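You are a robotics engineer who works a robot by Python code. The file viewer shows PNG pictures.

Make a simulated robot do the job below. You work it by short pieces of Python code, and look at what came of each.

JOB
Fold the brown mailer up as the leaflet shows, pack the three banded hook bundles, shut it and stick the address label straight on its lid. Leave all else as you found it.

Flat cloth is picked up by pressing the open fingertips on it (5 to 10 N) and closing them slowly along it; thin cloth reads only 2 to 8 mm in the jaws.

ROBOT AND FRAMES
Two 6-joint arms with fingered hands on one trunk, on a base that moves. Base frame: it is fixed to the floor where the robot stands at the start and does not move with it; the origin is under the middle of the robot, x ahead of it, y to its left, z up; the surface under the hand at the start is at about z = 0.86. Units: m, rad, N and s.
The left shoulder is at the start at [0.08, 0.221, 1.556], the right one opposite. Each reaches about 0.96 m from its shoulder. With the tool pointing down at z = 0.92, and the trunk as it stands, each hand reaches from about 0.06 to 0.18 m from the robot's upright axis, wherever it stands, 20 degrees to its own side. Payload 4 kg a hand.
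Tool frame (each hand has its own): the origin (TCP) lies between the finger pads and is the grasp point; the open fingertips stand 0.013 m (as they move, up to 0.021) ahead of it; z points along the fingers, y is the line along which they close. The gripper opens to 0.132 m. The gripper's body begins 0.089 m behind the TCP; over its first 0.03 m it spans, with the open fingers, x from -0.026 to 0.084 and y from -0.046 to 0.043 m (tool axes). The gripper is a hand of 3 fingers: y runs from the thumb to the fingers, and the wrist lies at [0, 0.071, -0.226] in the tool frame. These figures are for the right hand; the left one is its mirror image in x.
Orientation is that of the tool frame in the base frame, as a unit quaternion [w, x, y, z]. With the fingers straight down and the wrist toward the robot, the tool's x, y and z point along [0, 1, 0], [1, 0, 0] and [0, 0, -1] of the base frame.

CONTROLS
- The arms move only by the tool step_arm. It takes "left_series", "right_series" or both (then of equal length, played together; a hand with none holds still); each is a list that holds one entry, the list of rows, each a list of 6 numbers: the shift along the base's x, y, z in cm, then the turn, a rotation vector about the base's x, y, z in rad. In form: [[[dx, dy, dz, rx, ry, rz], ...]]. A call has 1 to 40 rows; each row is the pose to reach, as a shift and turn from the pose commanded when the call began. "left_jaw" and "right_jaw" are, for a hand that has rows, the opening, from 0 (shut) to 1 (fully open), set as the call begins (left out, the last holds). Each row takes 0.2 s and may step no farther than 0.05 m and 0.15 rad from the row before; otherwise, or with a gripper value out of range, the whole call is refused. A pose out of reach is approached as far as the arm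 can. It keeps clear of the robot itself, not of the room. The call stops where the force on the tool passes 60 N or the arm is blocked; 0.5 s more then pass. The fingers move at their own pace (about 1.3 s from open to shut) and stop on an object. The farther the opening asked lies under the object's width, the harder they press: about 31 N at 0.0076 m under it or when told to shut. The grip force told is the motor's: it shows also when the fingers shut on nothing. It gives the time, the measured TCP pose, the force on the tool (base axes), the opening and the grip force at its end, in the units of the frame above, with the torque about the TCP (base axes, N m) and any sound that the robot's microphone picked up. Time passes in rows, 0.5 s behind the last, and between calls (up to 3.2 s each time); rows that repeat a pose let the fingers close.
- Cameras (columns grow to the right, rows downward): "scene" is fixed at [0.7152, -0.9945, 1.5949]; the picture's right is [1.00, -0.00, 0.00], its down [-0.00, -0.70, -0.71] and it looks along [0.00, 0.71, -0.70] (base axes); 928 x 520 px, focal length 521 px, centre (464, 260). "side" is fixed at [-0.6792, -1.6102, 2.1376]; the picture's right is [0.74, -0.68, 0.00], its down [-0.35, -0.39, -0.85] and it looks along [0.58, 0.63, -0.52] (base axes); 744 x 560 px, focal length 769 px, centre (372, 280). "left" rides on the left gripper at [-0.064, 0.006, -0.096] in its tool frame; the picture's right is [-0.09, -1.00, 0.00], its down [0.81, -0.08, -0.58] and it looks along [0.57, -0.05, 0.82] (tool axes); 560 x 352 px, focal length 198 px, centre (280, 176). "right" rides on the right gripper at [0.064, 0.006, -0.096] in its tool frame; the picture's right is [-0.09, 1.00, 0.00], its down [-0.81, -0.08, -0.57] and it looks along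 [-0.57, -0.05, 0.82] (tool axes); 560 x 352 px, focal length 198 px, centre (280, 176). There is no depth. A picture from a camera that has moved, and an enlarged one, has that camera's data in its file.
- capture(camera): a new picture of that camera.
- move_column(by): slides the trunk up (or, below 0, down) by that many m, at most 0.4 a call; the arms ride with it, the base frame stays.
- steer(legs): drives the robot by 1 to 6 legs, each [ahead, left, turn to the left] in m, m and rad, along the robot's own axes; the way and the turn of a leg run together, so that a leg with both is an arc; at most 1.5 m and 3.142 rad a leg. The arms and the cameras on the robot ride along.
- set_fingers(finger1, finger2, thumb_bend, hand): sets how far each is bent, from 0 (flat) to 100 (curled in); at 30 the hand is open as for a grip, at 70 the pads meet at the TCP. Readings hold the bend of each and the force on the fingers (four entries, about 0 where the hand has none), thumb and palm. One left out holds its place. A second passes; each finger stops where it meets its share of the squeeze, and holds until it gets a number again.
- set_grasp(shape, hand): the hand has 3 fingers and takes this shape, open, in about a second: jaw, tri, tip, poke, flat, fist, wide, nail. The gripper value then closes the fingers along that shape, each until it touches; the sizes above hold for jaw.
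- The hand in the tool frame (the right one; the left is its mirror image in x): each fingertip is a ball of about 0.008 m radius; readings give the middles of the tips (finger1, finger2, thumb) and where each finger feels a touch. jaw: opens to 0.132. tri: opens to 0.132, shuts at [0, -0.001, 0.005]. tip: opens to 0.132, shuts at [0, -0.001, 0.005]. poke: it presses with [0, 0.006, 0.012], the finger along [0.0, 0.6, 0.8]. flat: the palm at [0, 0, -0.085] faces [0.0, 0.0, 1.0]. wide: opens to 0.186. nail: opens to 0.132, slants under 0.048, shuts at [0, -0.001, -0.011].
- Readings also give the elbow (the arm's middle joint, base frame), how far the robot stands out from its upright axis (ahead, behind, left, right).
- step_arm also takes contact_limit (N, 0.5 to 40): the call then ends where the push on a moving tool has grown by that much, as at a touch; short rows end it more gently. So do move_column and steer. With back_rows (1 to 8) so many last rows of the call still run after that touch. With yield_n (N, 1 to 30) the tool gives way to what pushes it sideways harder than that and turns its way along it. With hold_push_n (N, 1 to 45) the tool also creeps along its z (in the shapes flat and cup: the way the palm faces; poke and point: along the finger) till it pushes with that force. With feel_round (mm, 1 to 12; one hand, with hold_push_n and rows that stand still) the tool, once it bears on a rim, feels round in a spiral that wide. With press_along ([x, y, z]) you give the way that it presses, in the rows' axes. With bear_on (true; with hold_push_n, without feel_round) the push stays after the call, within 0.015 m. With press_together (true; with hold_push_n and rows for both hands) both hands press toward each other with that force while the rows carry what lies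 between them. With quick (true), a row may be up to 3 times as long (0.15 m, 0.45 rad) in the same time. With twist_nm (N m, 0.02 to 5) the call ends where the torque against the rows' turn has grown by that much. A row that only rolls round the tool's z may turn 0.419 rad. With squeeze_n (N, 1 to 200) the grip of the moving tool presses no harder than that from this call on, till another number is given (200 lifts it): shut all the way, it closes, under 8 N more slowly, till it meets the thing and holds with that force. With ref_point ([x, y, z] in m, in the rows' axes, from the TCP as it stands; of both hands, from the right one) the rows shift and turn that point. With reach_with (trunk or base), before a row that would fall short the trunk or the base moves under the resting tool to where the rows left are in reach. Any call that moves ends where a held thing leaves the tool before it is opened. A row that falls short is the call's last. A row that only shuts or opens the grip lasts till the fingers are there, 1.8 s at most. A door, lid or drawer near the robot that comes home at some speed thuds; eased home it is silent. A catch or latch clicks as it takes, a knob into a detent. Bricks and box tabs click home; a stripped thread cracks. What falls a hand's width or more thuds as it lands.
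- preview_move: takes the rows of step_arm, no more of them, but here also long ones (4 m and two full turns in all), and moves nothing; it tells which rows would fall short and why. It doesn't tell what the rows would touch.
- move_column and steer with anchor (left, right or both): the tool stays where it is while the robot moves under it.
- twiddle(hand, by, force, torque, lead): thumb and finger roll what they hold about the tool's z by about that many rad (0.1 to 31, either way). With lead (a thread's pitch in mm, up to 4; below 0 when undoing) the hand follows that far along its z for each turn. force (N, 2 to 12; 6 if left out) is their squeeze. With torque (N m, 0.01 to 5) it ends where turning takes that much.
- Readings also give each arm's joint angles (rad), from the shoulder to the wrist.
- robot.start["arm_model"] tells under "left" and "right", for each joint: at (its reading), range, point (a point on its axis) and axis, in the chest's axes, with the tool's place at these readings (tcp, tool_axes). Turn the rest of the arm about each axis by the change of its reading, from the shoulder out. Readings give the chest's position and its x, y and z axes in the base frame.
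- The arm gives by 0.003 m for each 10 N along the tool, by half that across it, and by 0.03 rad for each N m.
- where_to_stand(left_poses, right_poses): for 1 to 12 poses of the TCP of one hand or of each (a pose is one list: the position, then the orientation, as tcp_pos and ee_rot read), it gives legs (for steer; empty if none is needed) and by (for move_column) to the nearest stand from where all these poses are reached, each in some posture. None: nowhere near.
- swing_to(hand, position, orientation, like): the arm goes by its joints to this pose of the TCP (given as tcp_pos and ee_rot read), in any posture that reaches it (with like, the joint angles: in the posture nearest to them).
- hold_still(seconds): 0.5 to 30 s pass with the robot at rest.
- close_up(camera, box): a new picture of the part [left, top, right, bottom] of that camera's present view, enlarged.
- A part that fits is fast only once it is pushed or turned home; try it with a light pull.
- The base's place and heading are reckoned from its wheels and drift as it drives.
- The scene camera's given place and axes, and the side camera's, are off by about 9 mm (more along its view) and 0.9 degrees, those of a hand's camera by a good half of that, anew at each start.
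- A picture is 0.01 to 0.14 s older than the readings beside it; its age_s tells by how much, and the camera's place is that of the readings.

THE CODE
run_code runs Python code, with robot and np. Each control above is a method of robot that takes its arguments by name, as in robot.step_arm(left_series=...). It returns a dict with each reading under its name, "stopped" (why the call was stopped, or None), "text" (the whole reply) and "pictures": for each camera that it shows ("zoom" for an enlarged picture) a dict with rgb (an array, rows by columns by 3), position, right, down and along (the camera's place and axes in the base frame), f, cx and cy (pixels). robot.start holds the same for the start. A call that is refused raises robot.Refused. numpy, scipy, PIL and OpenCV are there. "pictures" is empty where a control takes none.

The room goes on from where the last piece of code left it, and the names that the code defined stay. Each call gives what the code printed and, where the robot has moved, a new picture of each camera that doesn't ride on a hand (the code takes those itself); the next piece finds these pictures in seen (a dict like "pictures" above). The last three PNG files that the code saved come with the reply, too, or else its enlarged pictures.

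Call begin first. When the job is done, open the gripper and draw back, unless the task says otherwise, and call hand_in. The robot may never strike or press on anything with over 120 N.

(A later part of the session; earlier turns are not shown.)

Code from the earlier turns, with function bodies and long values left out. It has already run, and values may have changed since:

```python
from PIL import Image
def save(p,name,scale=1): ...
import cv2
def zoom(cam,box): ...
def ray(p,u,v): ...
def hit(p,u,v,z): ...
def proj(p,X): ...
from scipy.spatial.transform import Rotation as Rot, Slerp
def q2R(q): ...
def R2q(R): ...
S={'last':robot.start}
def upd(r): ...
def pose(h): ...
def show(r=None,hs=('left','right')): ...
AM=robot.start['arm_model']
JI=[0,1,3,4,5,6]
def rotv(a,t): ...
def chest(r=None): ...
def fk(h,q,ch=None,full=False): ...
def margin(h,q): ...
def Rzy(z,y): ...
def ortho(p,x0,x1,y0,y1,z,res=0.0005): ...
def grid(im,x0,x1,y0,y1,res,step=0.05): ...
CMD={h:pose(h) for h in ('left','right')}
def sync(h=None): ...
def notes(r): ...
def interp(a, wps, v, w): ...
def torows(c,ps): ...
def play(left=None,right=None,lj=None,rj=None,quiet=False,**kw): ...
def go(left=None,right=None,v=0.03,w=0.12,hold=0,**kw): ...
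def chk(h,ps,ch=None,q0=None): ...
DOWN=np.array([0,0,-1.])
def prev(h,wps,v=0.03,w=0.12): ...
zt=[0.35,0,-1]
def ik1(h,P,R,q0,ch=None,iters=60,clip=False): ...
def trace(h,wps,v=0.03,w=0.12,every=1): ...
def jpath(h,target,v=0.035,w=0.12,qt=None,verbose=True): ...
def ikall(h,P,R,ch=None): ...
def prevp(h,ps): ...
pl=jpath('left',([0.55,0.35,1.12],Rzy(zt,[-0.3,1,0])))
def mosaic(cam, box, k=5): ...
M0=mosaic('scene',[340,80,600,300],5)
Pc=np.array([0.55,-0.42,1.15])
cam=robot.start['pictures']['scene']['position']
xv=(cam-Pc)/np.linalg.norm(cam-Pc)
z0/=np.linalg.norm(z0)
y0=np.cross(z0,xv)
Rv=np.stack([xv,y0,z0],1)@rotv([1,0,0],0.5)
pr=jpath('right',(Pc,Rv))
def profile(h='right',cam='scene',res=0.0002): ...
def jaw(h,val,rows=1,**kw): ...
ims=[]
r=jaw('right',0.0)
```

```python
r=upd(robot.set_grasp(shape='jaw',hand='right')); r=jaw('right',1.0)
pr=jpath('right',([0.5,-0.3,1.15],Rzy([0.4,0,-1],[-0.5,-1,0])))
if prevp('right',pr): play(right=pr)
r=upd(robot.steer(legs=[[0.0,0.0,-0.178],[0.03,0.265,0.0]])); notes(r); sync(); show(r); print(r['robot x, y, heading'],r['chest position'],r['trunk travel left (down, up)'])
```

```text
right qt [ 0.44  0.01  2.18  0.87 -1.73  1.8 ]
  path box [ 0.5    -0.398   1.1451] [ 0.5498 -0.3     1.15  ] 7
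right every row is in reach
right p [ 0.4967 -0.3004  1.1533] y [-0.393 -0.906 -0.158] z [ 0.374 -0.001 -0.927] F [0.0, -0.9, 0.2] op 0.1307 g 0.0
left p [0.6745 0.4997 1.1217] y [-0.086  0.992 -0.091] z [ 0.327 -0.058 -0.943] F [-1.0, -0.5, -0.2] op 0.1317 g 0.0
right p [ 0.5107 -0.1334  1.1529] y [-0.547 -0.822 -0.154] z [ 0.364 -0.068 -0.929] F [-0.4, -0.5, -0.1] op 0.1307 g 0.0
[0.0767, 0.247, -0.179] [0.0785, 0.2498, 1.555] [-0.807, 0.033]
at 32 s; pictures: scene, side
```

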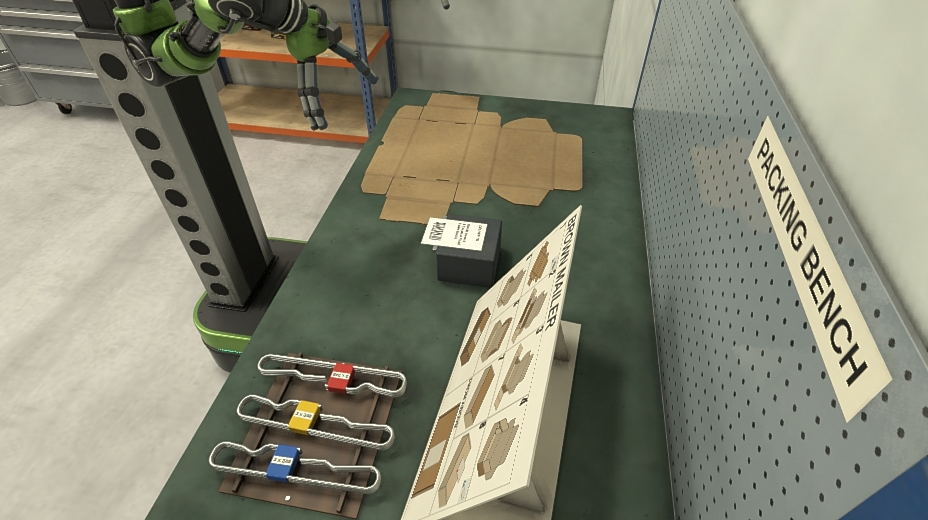

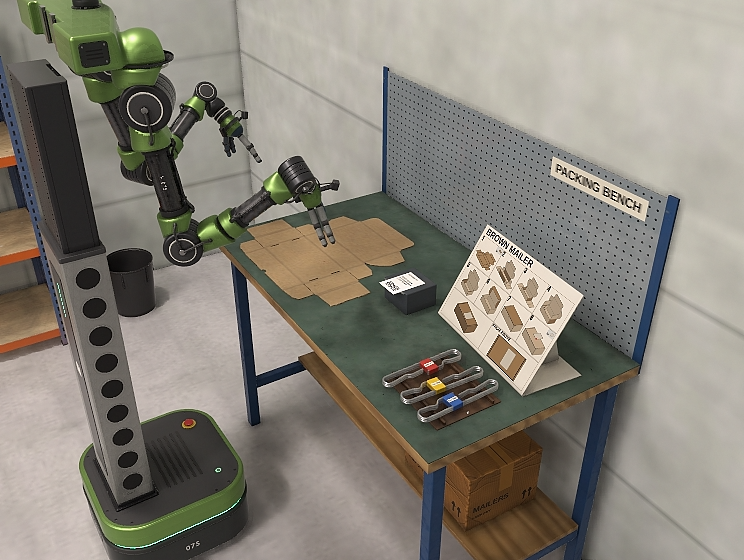

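```python
TH=-0.18; RW=rotv([0,0,1],TH); OW=np.array([0.4665,0.19,0.86])
def W(x,y,z): return OW+RW@np.array([x,y,z],float)
def Wi(P): return (np.asarray(P,float)-OW)@RW
def WR(z,y): return RW@Rzy(z,y)
def show(r=None,hs=('left','right')):
    r=r or S['last']
    if r.get('stopped'): print('STOPPED:',r['stopped'])
    for h in hs:
        R=RW.T@q2R(r[h+'_ee_rot'])
        print(h,'pW',Wi(r[h+'_tcp_pos']),'y',R[:,1].round(2),'z',R[:,2].round(2),'FW',(RW.T@np.array(r[h+'_force'])).round(1),'op',r[h+'_opening'],'g',r[h+'_grip_force'])
def jgo(h,P,R,**kw):
    ps=jpath(h,(P,R),verbose=False)
    if ps is None: return None
    t=robot.preview_move(**{h+'_series':[torows(CMD[h],ps[:40])]})['text']
    if 'every row' not in t: print(t); return None
    return play(**{h:ps},**kw)
def cap(cam): 
    r=robot.capture(camera=cam); upd(r); return r['pictures'][cam]
CAL=[]
r=upd(robot.move_column(by=-0.05)); sync(); show()
for P,z,y in [((0.12,-0.02,0.12),(0.57,0,-0.82),(0,-1,0)),((0.16,-0.12,0.10),(0.3,0.3,-0.9),(-0.3,-1,0)),((0.2,0.05,0.10),(0.3,0.1,-0.9),(-0.8,-0.6,0))]:
    r=jgo('right',W(*P),WR(z,y),hold=0) if False else jgo('right',W(*P),WR(z,y))
    upd(robot.hold_still(seconds=0.5))
    m=mosaic('right',[0,0,560,352],3); tip=S['last']
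    CAL.append(dict(h='right',pic=m,pose=pose('right'),tips=tip['right_fingertips'],sc=mosaic('scene',[300,20,560,240],5)))
    save(m,'c%d.png'%len(CAL))
```

```text
left pW [0.1495 0.3408 0.2126] y [-0.26  0.96 -0.09] z [ 0.33  0.   -0.94] FW [ 0.7  0.1 -0.3] op 0.1317 g 0.2
right pW [ 0.1021 -0.3126  0.2442] y [-0.39 -0.91 -0.15] z [ 0.37 -0.   -0.93] FW [ 0.3  0.3 -0.5] op 0.1307 g 0.1
right pW [ 0.1187 -0.0182  0.1189] y [-0. -1. -0.] z [ 0.57 -0.   -0.82] FW [-0.3  0.3 -0.1] op 0.1307 g 0.2
right pW [ 0.1602 -0.1196  0.0977] y [-0.19 -0.91 -0.37] z [ 0.3  0.3 -0.9] FW [-0.  -0.5 -0.2] op 0.1307 g 0.2
right pW [0.199  0.0501 0.0982] y [-0.74 -0.6  -0.31] z [ 0.31  0.11 -0.94] FW [-1.   0.4  0.3] op 0.1307 g 0.0
at 41 s; pictures: scene, side, c1.png, c2.png, c3.png
```

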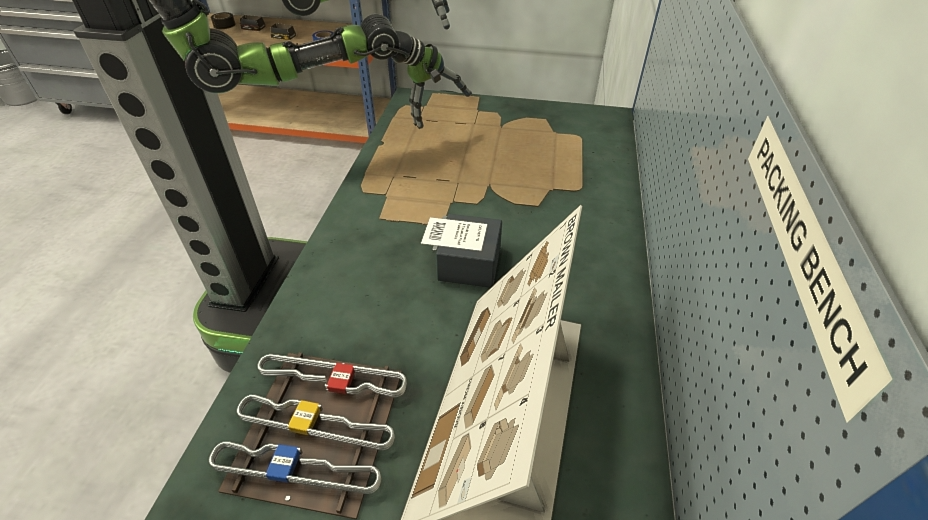

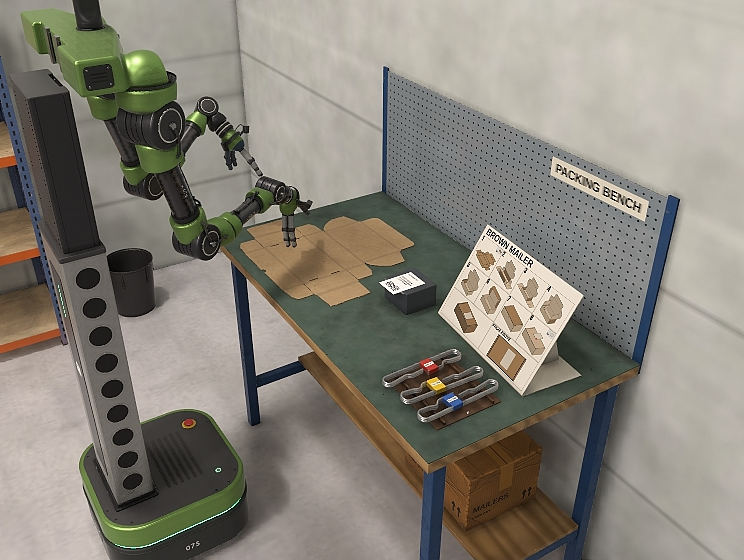

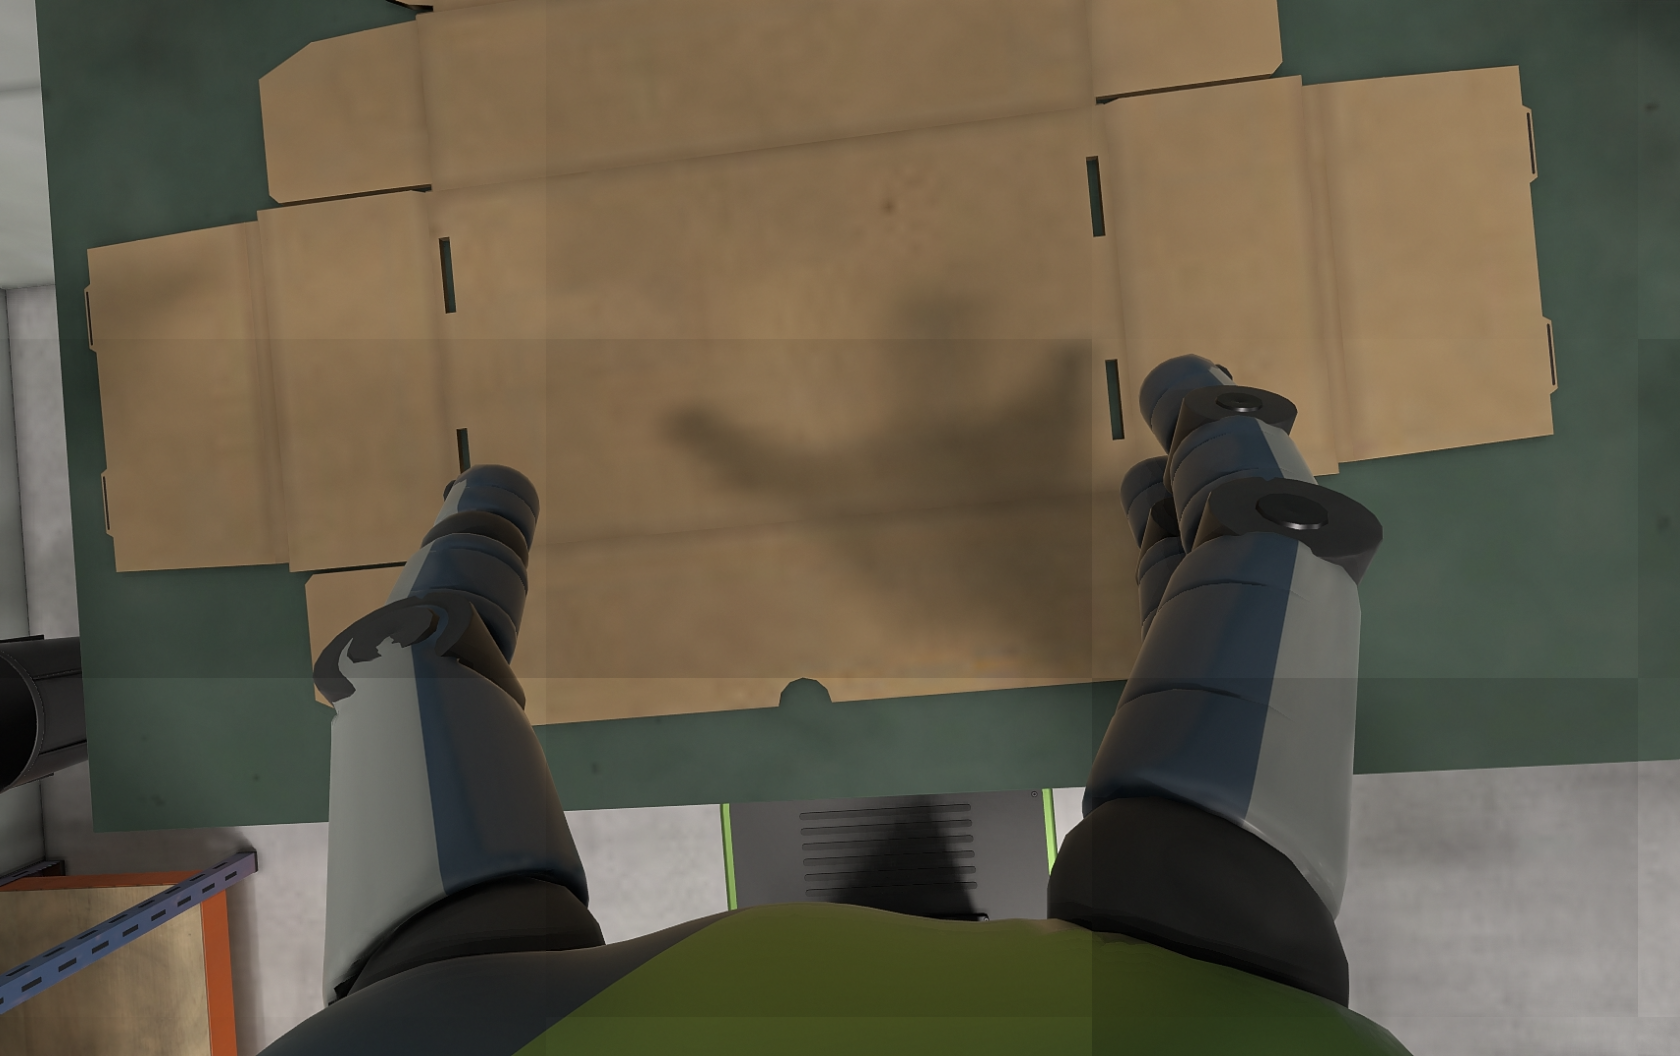

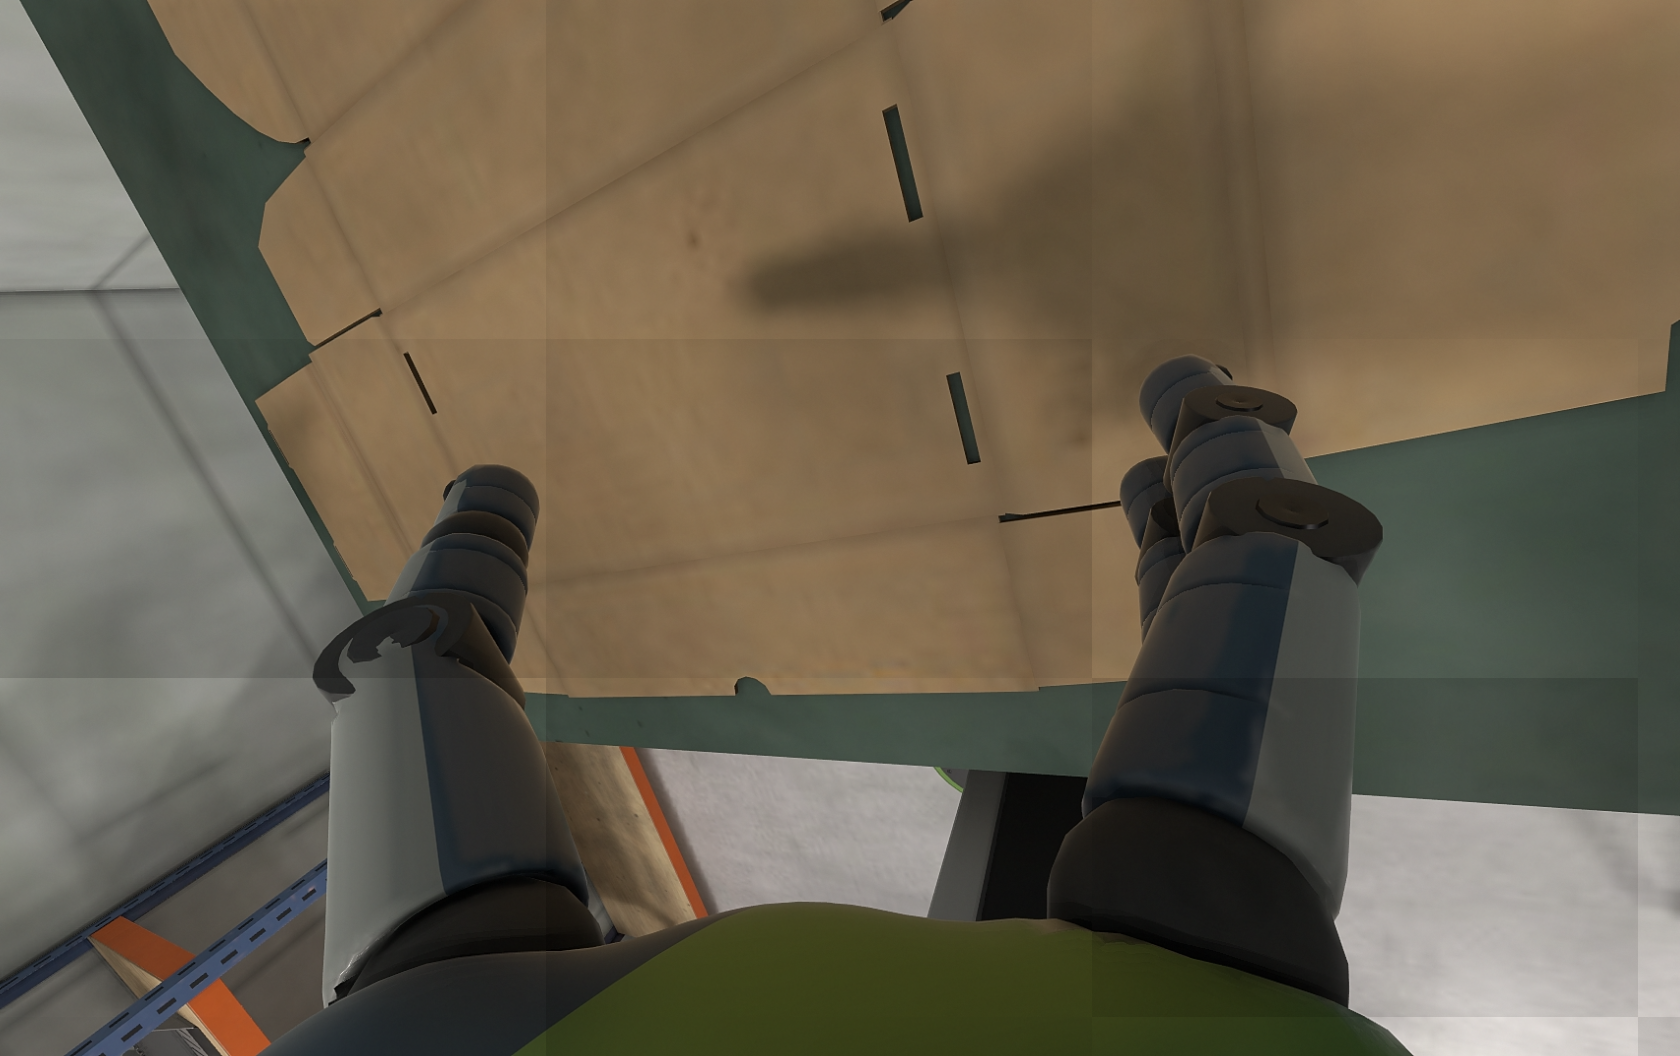

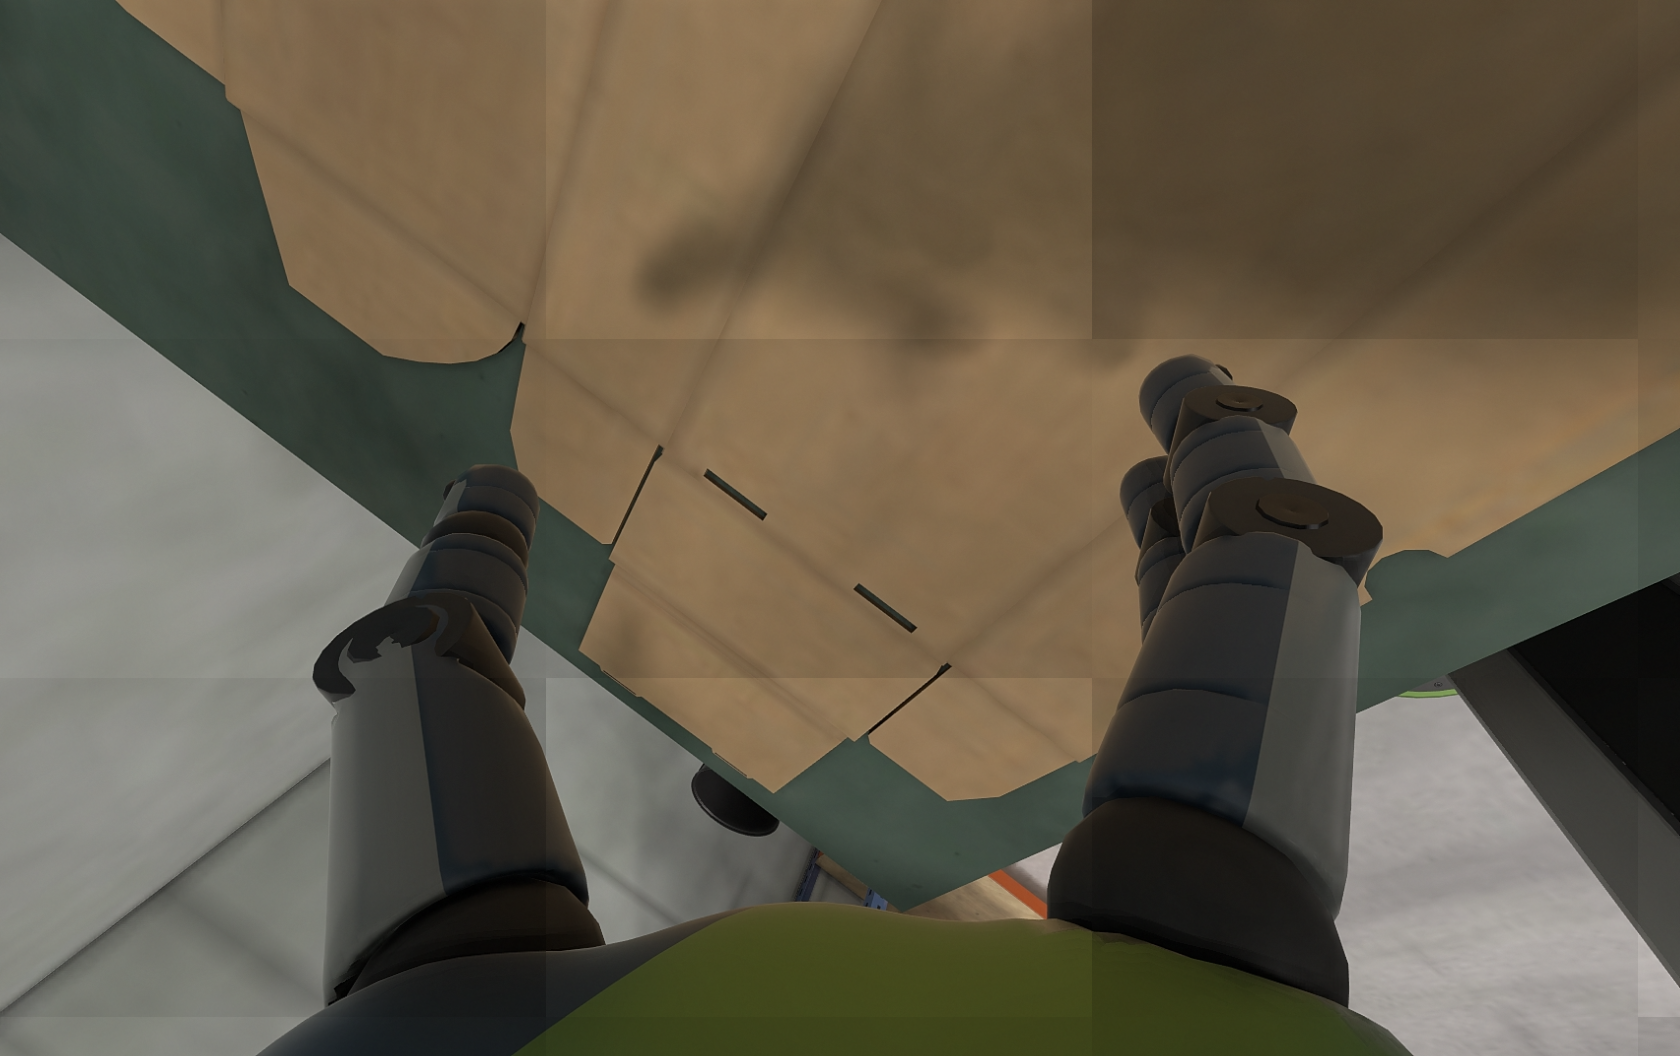

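```python
r=jgo('right',W(0.08,-0.28,0.2),WR((0.4,0,-0.9),(-0.4,-1,0)))
for P,z,y in [((0.12,-0.03,0.12),(0.57,0,-0.82),(0,1,0)),((0.16,0.08,0.10),(0.3,-0.3,-0.9),(-0.3,1,0)),((0.2,-0.05,0.10),(0.3,-0.1,-0.9),(-0.8,0.6,0))]:
    r=jgo('left',W(*P),WR(z,y))
    upd(robot.hold_still(seconds=0.5))
    m=mosaic('left',[0,0,560,352],3); tip=S['last']
    CAL.append(dict(h='left',pic=m,pose=pose('left'),tips=tip['left_fingertips'],sc=mosaic('scene',[300,20,560,240],5)))
    save(m,'c%d.png'%len(CAL))
```

```text
right pW [ 0.0802 -0.2768  0.1973] y [-0.31 -0.94 -0.15] z [ 0.41  0.01 -0.91] FW [ 0.8  0.5 -0.2] op 0.1307 g 0.0
left pW [ 0.1182 -0.0297  0.1193] y [0. 1. 0.] z [ 0.57  0.   -0.82] FW [ 0.   0.3 -0.2] op 0.1317 g 0.1
left pW [0.16   0.0802 0.1005] y [-0.19  0.91 -0.37] z [ 0.3  -0.31 -0.9 ] FW [-0.2  0.6  0.1] op 0.1317 g 0.2
left pW [ 0.1995 -0.0519  0.1004] y [-0.74  0.6  -0.31] z [ 0.32 -0.1  -0.94] FW [-0.  -0.3 -0.4] op 0.1317 g 0.1
at 53 s; pictures: scene, side, c4.png, c5.png, c6.png
```

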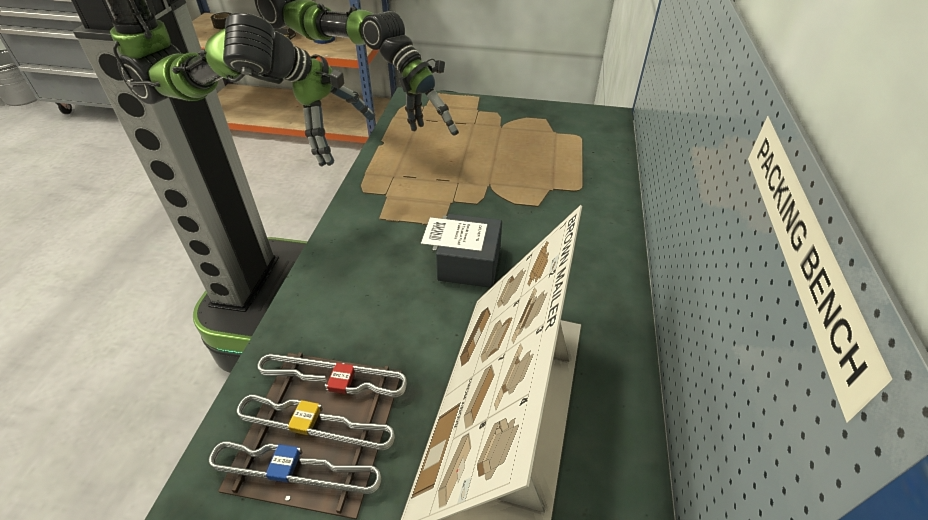

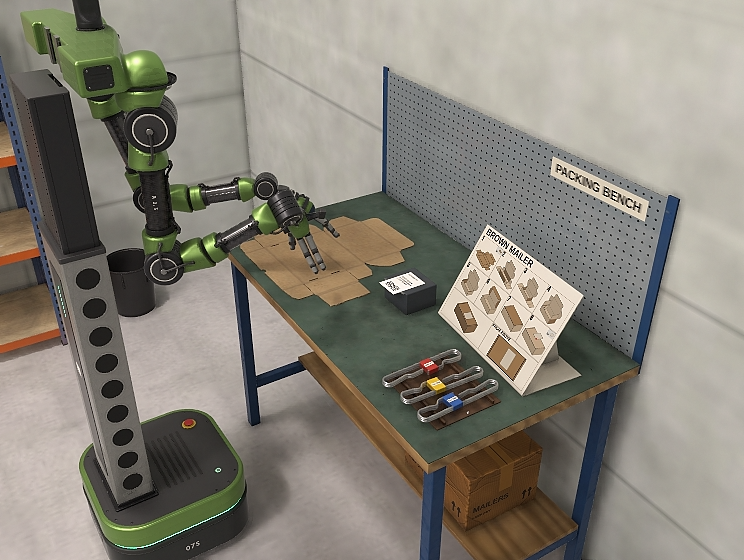

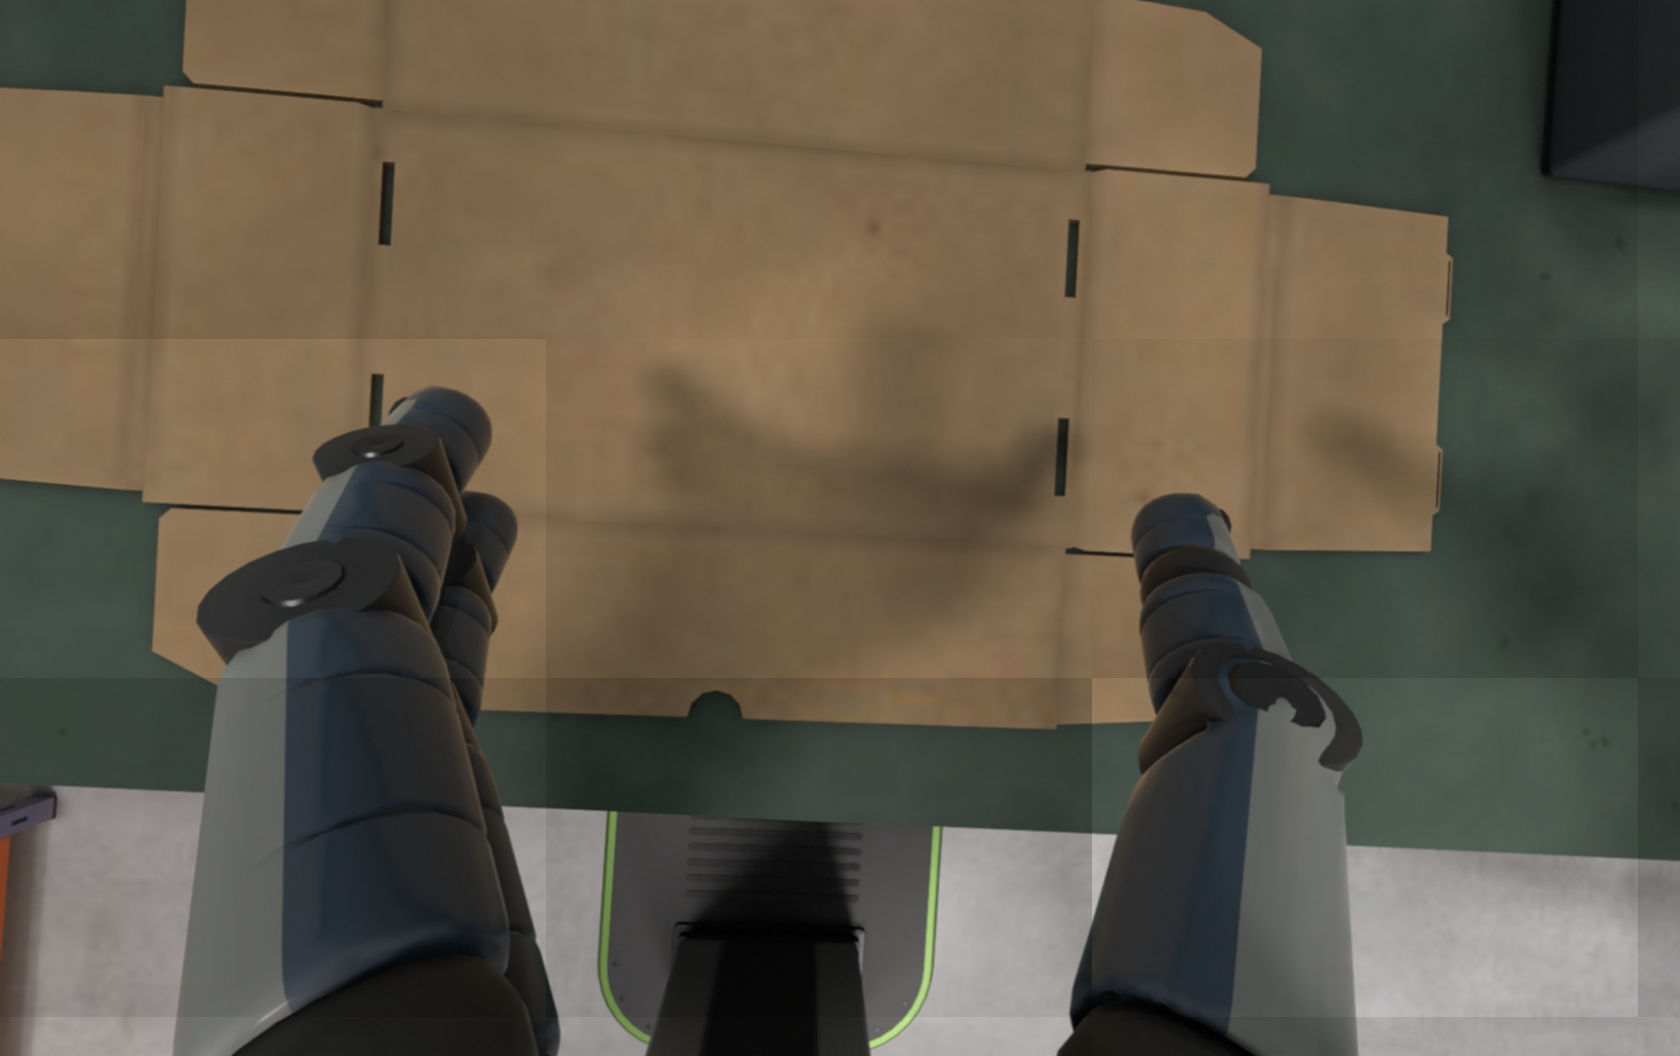

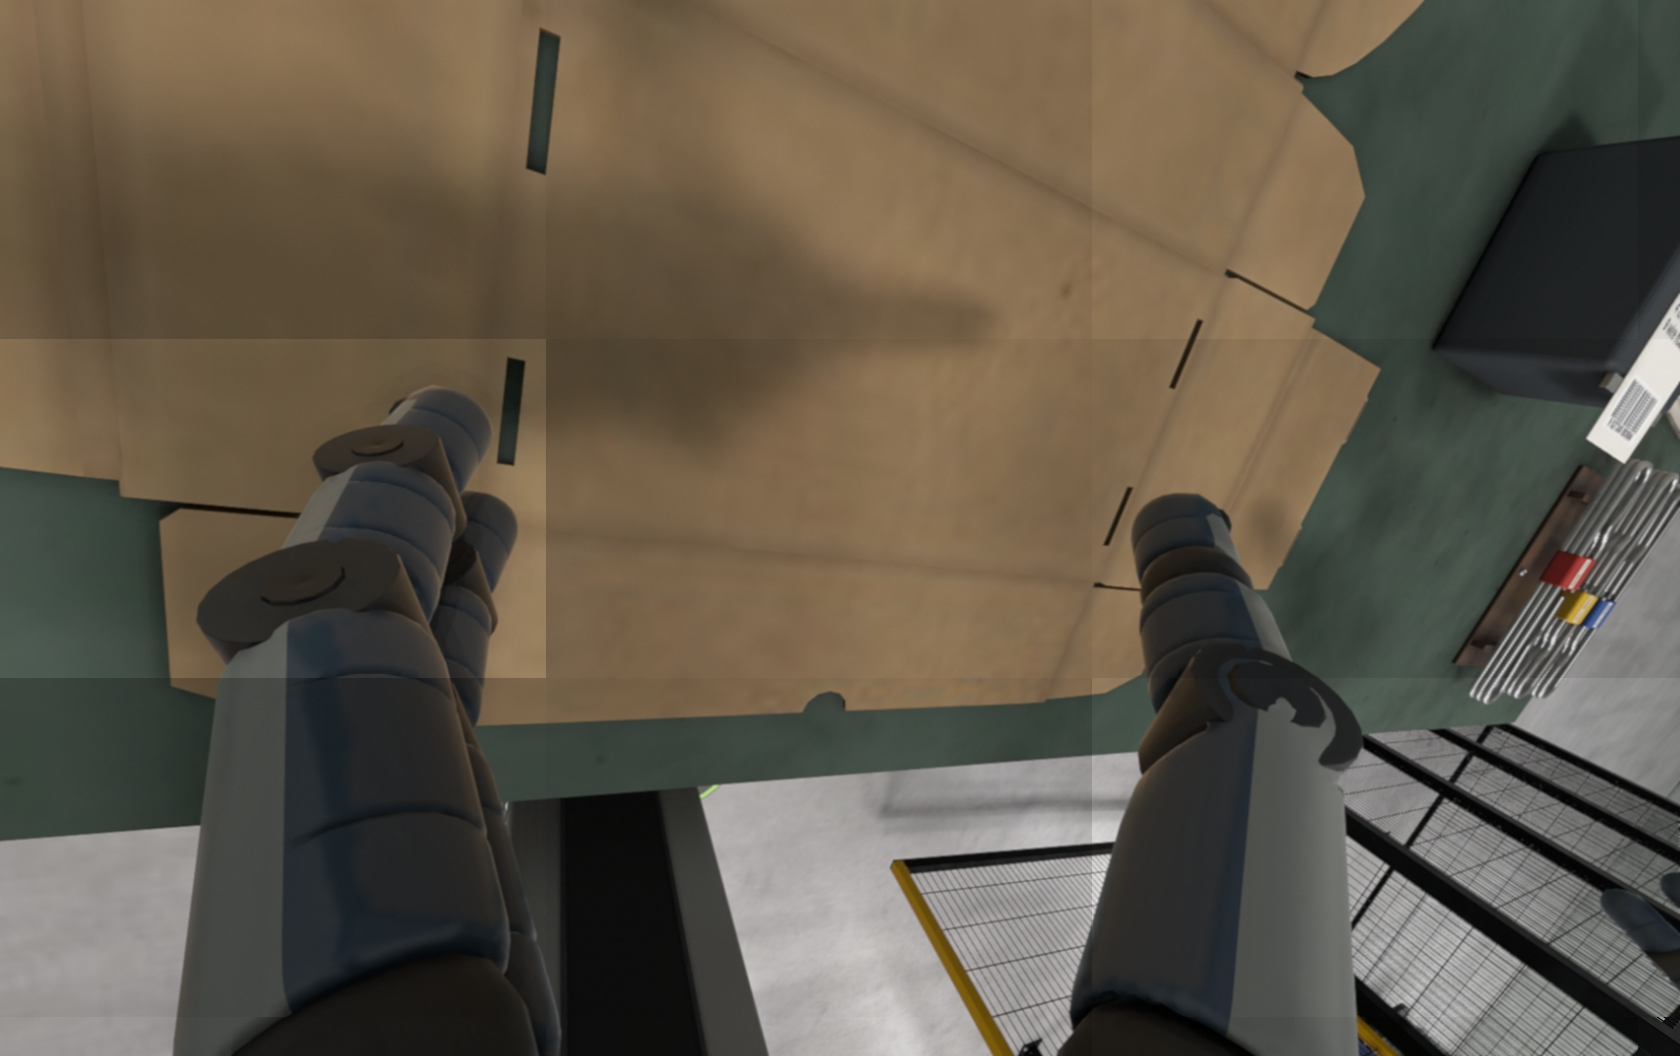

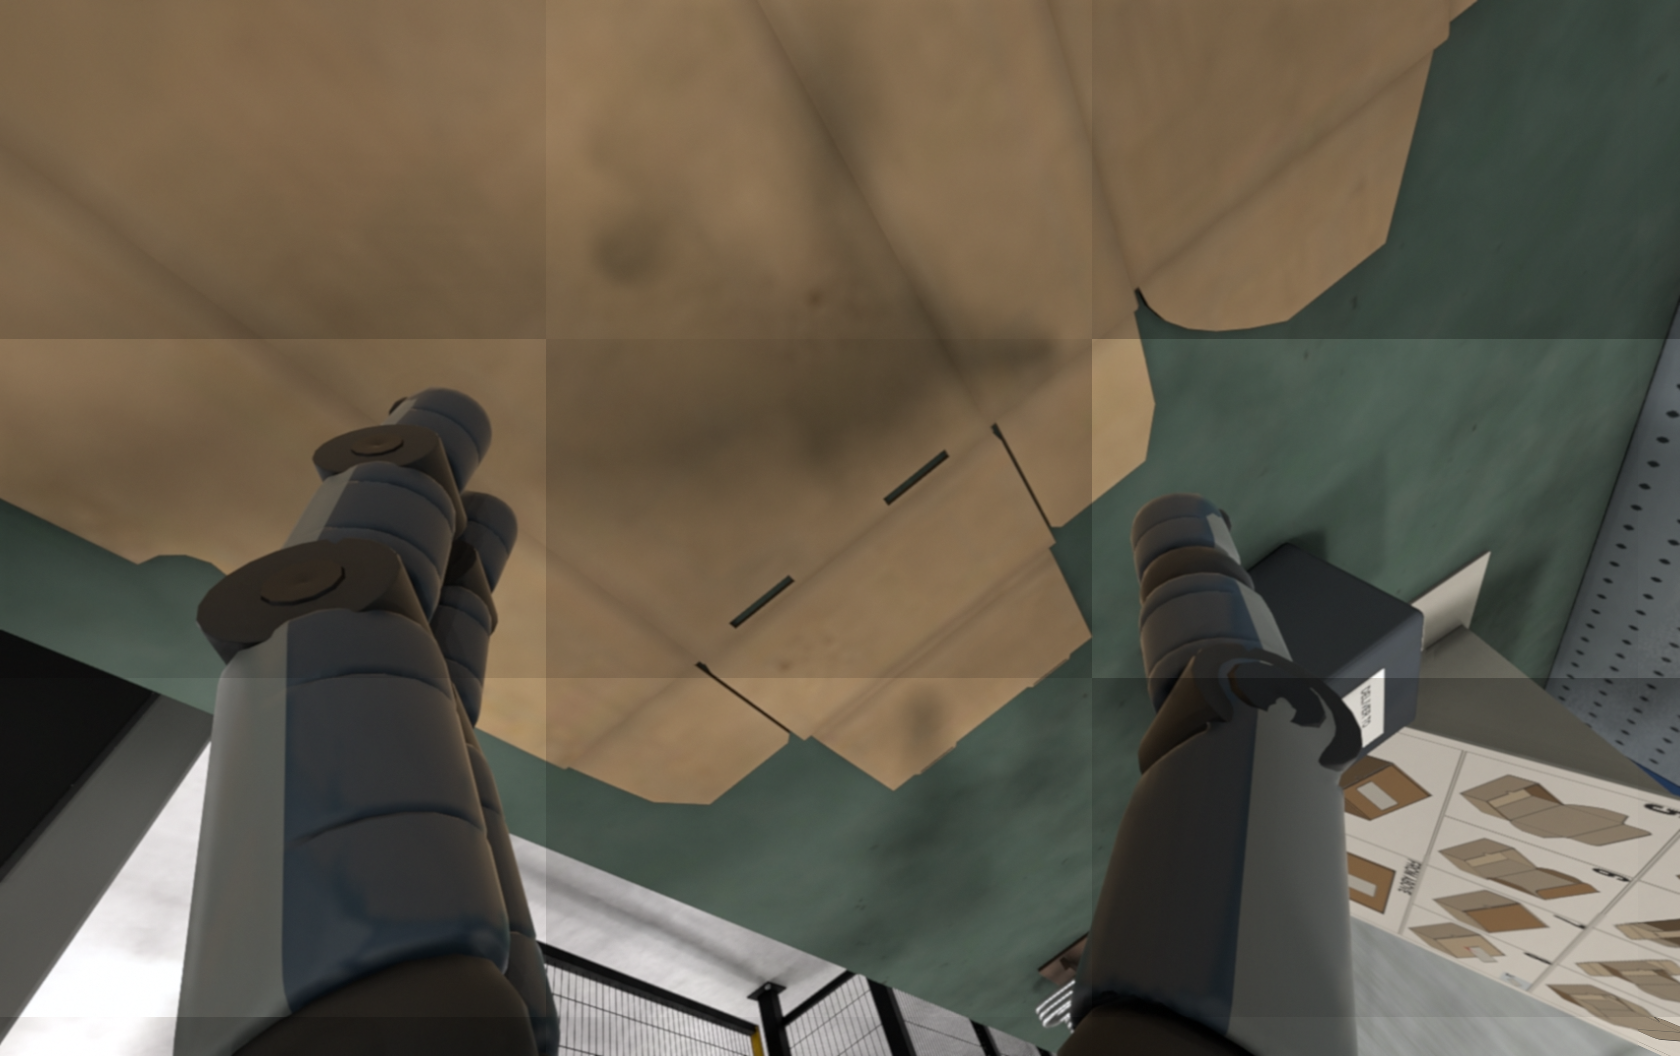

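```python
def tipsW(h):
    P,R=pose(h); return np.array([Wi(P+R@np.array(t)) for t in S['last'][h+'_fingertips']])
def rel(h,d,**kw):
    return go(**{h:(CMD[h][0]+RW@np.array(d,float),None)},**kw)
r=jgo('left',W(0.17,0.02,0.04),WR((0,0,-1),(0,1,0)))
r=rel('left',[0,0,-0.035],v=0.002,contact_limit=2.0); print(tipsW('left'),r['left_finger forces']); print(r['text'][:1500])
r=rel('left',[0,0,0.06])
r=jgo('right',W(0.04,-0.36,0.04),WR((0,0,-1),(0,-1,0)))
r=rel('right',[0,0,-0.04],v=0.002,contact_limit=2.0); print(tipsW('right'),r['right_finger forces'])
r=rel('right',[0,0,0.08])
ims=[]
for c in CAL:
    P,R=c['pose']; X=P+R@np.array(c['tips'][2]); uv=proj(c['sc'],X); u,v=int(uv[0]),int(uv[1])
    im=np.pad(c['sc']['rgb'],((100,100),(100,100),(0,0)))[v+40:v+160,u+40:u+160]; c['crop']=(u-60,v-60)
    im=cv2.resize(im,None,fx=4,fy=4,interpolation=cv2.INTER_CUBIC); ims.append(im); print(uv)
Image.fromarray(np.vstack([np.hstack(ims[:3]),np.hstack(ims[3:])])).save('d1.png')
SIDE0=mosaic('side',[210,190,440,320],5); save(SIDE0,'d2.png')
```

```text
left pW [0.1697 0.0169 0.0394] y [ 0.  1. -0.] z [ 0. -0. -1.] FW [ 0.   0.3 -0.7] op 0.1317 g 0.1
  >> stopped in row 15 (left hand): the force on the tool changed by as much as was asked; the commanded pose now lies on the row's line, as far along as the tool got
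STOPPED: stopped in row 15 (left hand): the force on the tool changed by as much as was asked; the commanded pose now lies on the row's line, as far along as the tool got
left pW [0.1699 0.0197 0.0159] y [ 0.  1. -0.] z [ 0. -0. -1.] FW [ 0.3 -0.4  2.2] op 0.1318 g 0.0
[[ 0.1814  0.093   0.0109]
 [ 0.1575  0.0937  0.0104]
 [ 0.17   -0.0552  0.0122]] [0.5, 0.5, 0.0, 0.0, 0.4, 0.0]
time: 58.6
left_tcp_pos: [0.6372, 0.179, 0.8759]
left_ee_rot: [0.0, 0.09, 0.996, -0.001]
left_force: [0.2, -0.4, 2.2]
left_ft_torque: [0.02, 0.01, 0.03]
left_opening: 0.1318
left_grip_force: 0.0
left_shape: jaw
left_bend: [30.0, 30.0, 30.0]
left_finger forces: [0.5, 0.5, 0.0, 0.0, 0.4, 0.0]
left_fingertips: [[-0.0115, 0.0733, 0.0049], [0.0124, 0.074, 0.0054], [-0.0001, -0.0749, 0.0038]]
left_touch: [[-0.012, 0.0739, 0.0118], [0.012, 0.0744, 0.0118], -]
left_joint angles: [-0.241, 0.335, 0.0, 1.166, 0.695, -1.363, 1.709]
left_elbow: [0.3345, 0.3875, 1.1616]
right_tcp_pos: [0.4947, -0.0983, 1.0584]
right_ee_rot: [-0.02, 0.944, -0.256, 0.206]
right_force: [0.6, -0.4, 0.6]
right_ft_torque: [0.01, -0.01, 0.01]
right_opening: 0.1307
right_grip_force: 0.1
right_shape: jaw
right_bend: [30.0, 30.0, 31.0]
right_finger forces: [0.0, 0.0, 0.0, 0.1, 0.1, 0.0]
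right_fingertips: [[0.0118, 0.0751, 0.0047], [-0.0122, 0.0737, 0.0057], [0.0003, -0.0753, 0.004]]
right_joint angles: [0.387, -0.152, 0.0, 2.206, 0.859, -1.634, 1.639]
right_elbow: [0.102, 0.0282, 1.1294]
left joints allow a turn about the tool's z of: [4.887, -1.047]
trunk travel left (down, up): [-0.758, 0.082]
robot x, y, heading: [0.0766, 0.2468, -0.179]
stands out: [0.655, 0.29, 0.307, 0.399]
chest position: [0.0784, 0.2479, 1.5056]
chest axes: [[0.9841, -0.1776, -0.0021], [0.1776, 0.9841, 0.0005], [0.0019, -0.0009, 1.0]]
stopped in row 15 (left hand): the force on the tool changed by as much as was asked; the commanded pose now
left pW [0.1705 0.0182 0.0774] y [ 0.  1. -0.] z [ 0. -0. -1.] FW [ 1.1 -0.5  0.3] op 0.1318 g 0.1
right pW [ 0.0369 -0.3578  0.038 ] y [-0.   -1.   -0.01] z [-0.    0.01 -1.  ] FW [0.1 0.3 0. ] op 0.1307 g 0.1
  >> stopped in row 15 (right hand): the force on the tool changed by as much as was asked; the commanded pose now lies on the row's line, as far along as the tool got
STOPPED: stopped in row 15 (right hand): the force on the tool changed by as much as was asked; the commanded pose now lies on the row's line, as far along as the tool got
right pW [ 0.0393 -0.3594  0.0114] y [-0. -1. -0.] z [-0.  0. -1.] FW [0.8 1.1 1.3] op 0.1311 g 0.1
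[[ 0.0515 -0.433   0.0048]
 [ 0.027  -0.4331  0.0056]
 [ 0.0396 -0.2841  0.0075]] [1.0, 0.4, 0.0, 0.1, 0.0, 0.0]
  >> right hand out of reach, approached as far as the arm can: row 3 (row 3: joint 5 at its end (1 is at the shoulder); short by 0.027 m and 0.0 rad)
right pW [ 0.0408 -0.3588  0.0644] y [-0.   -1.   -0.01] z [ 0.    0.01 -1.  ] FW [-0.1 -0.7 -0.7] op 0.1311 g 0.0
[576.0671 375.4771]
[633.3455 481.1124]
[853.8504 357.9902]
[487.7121 540.3126]
[660.1424 412.4523]
[782.0978 551.8004]
at 67 s; pictures: scene, side, d1.png, d2.png
```

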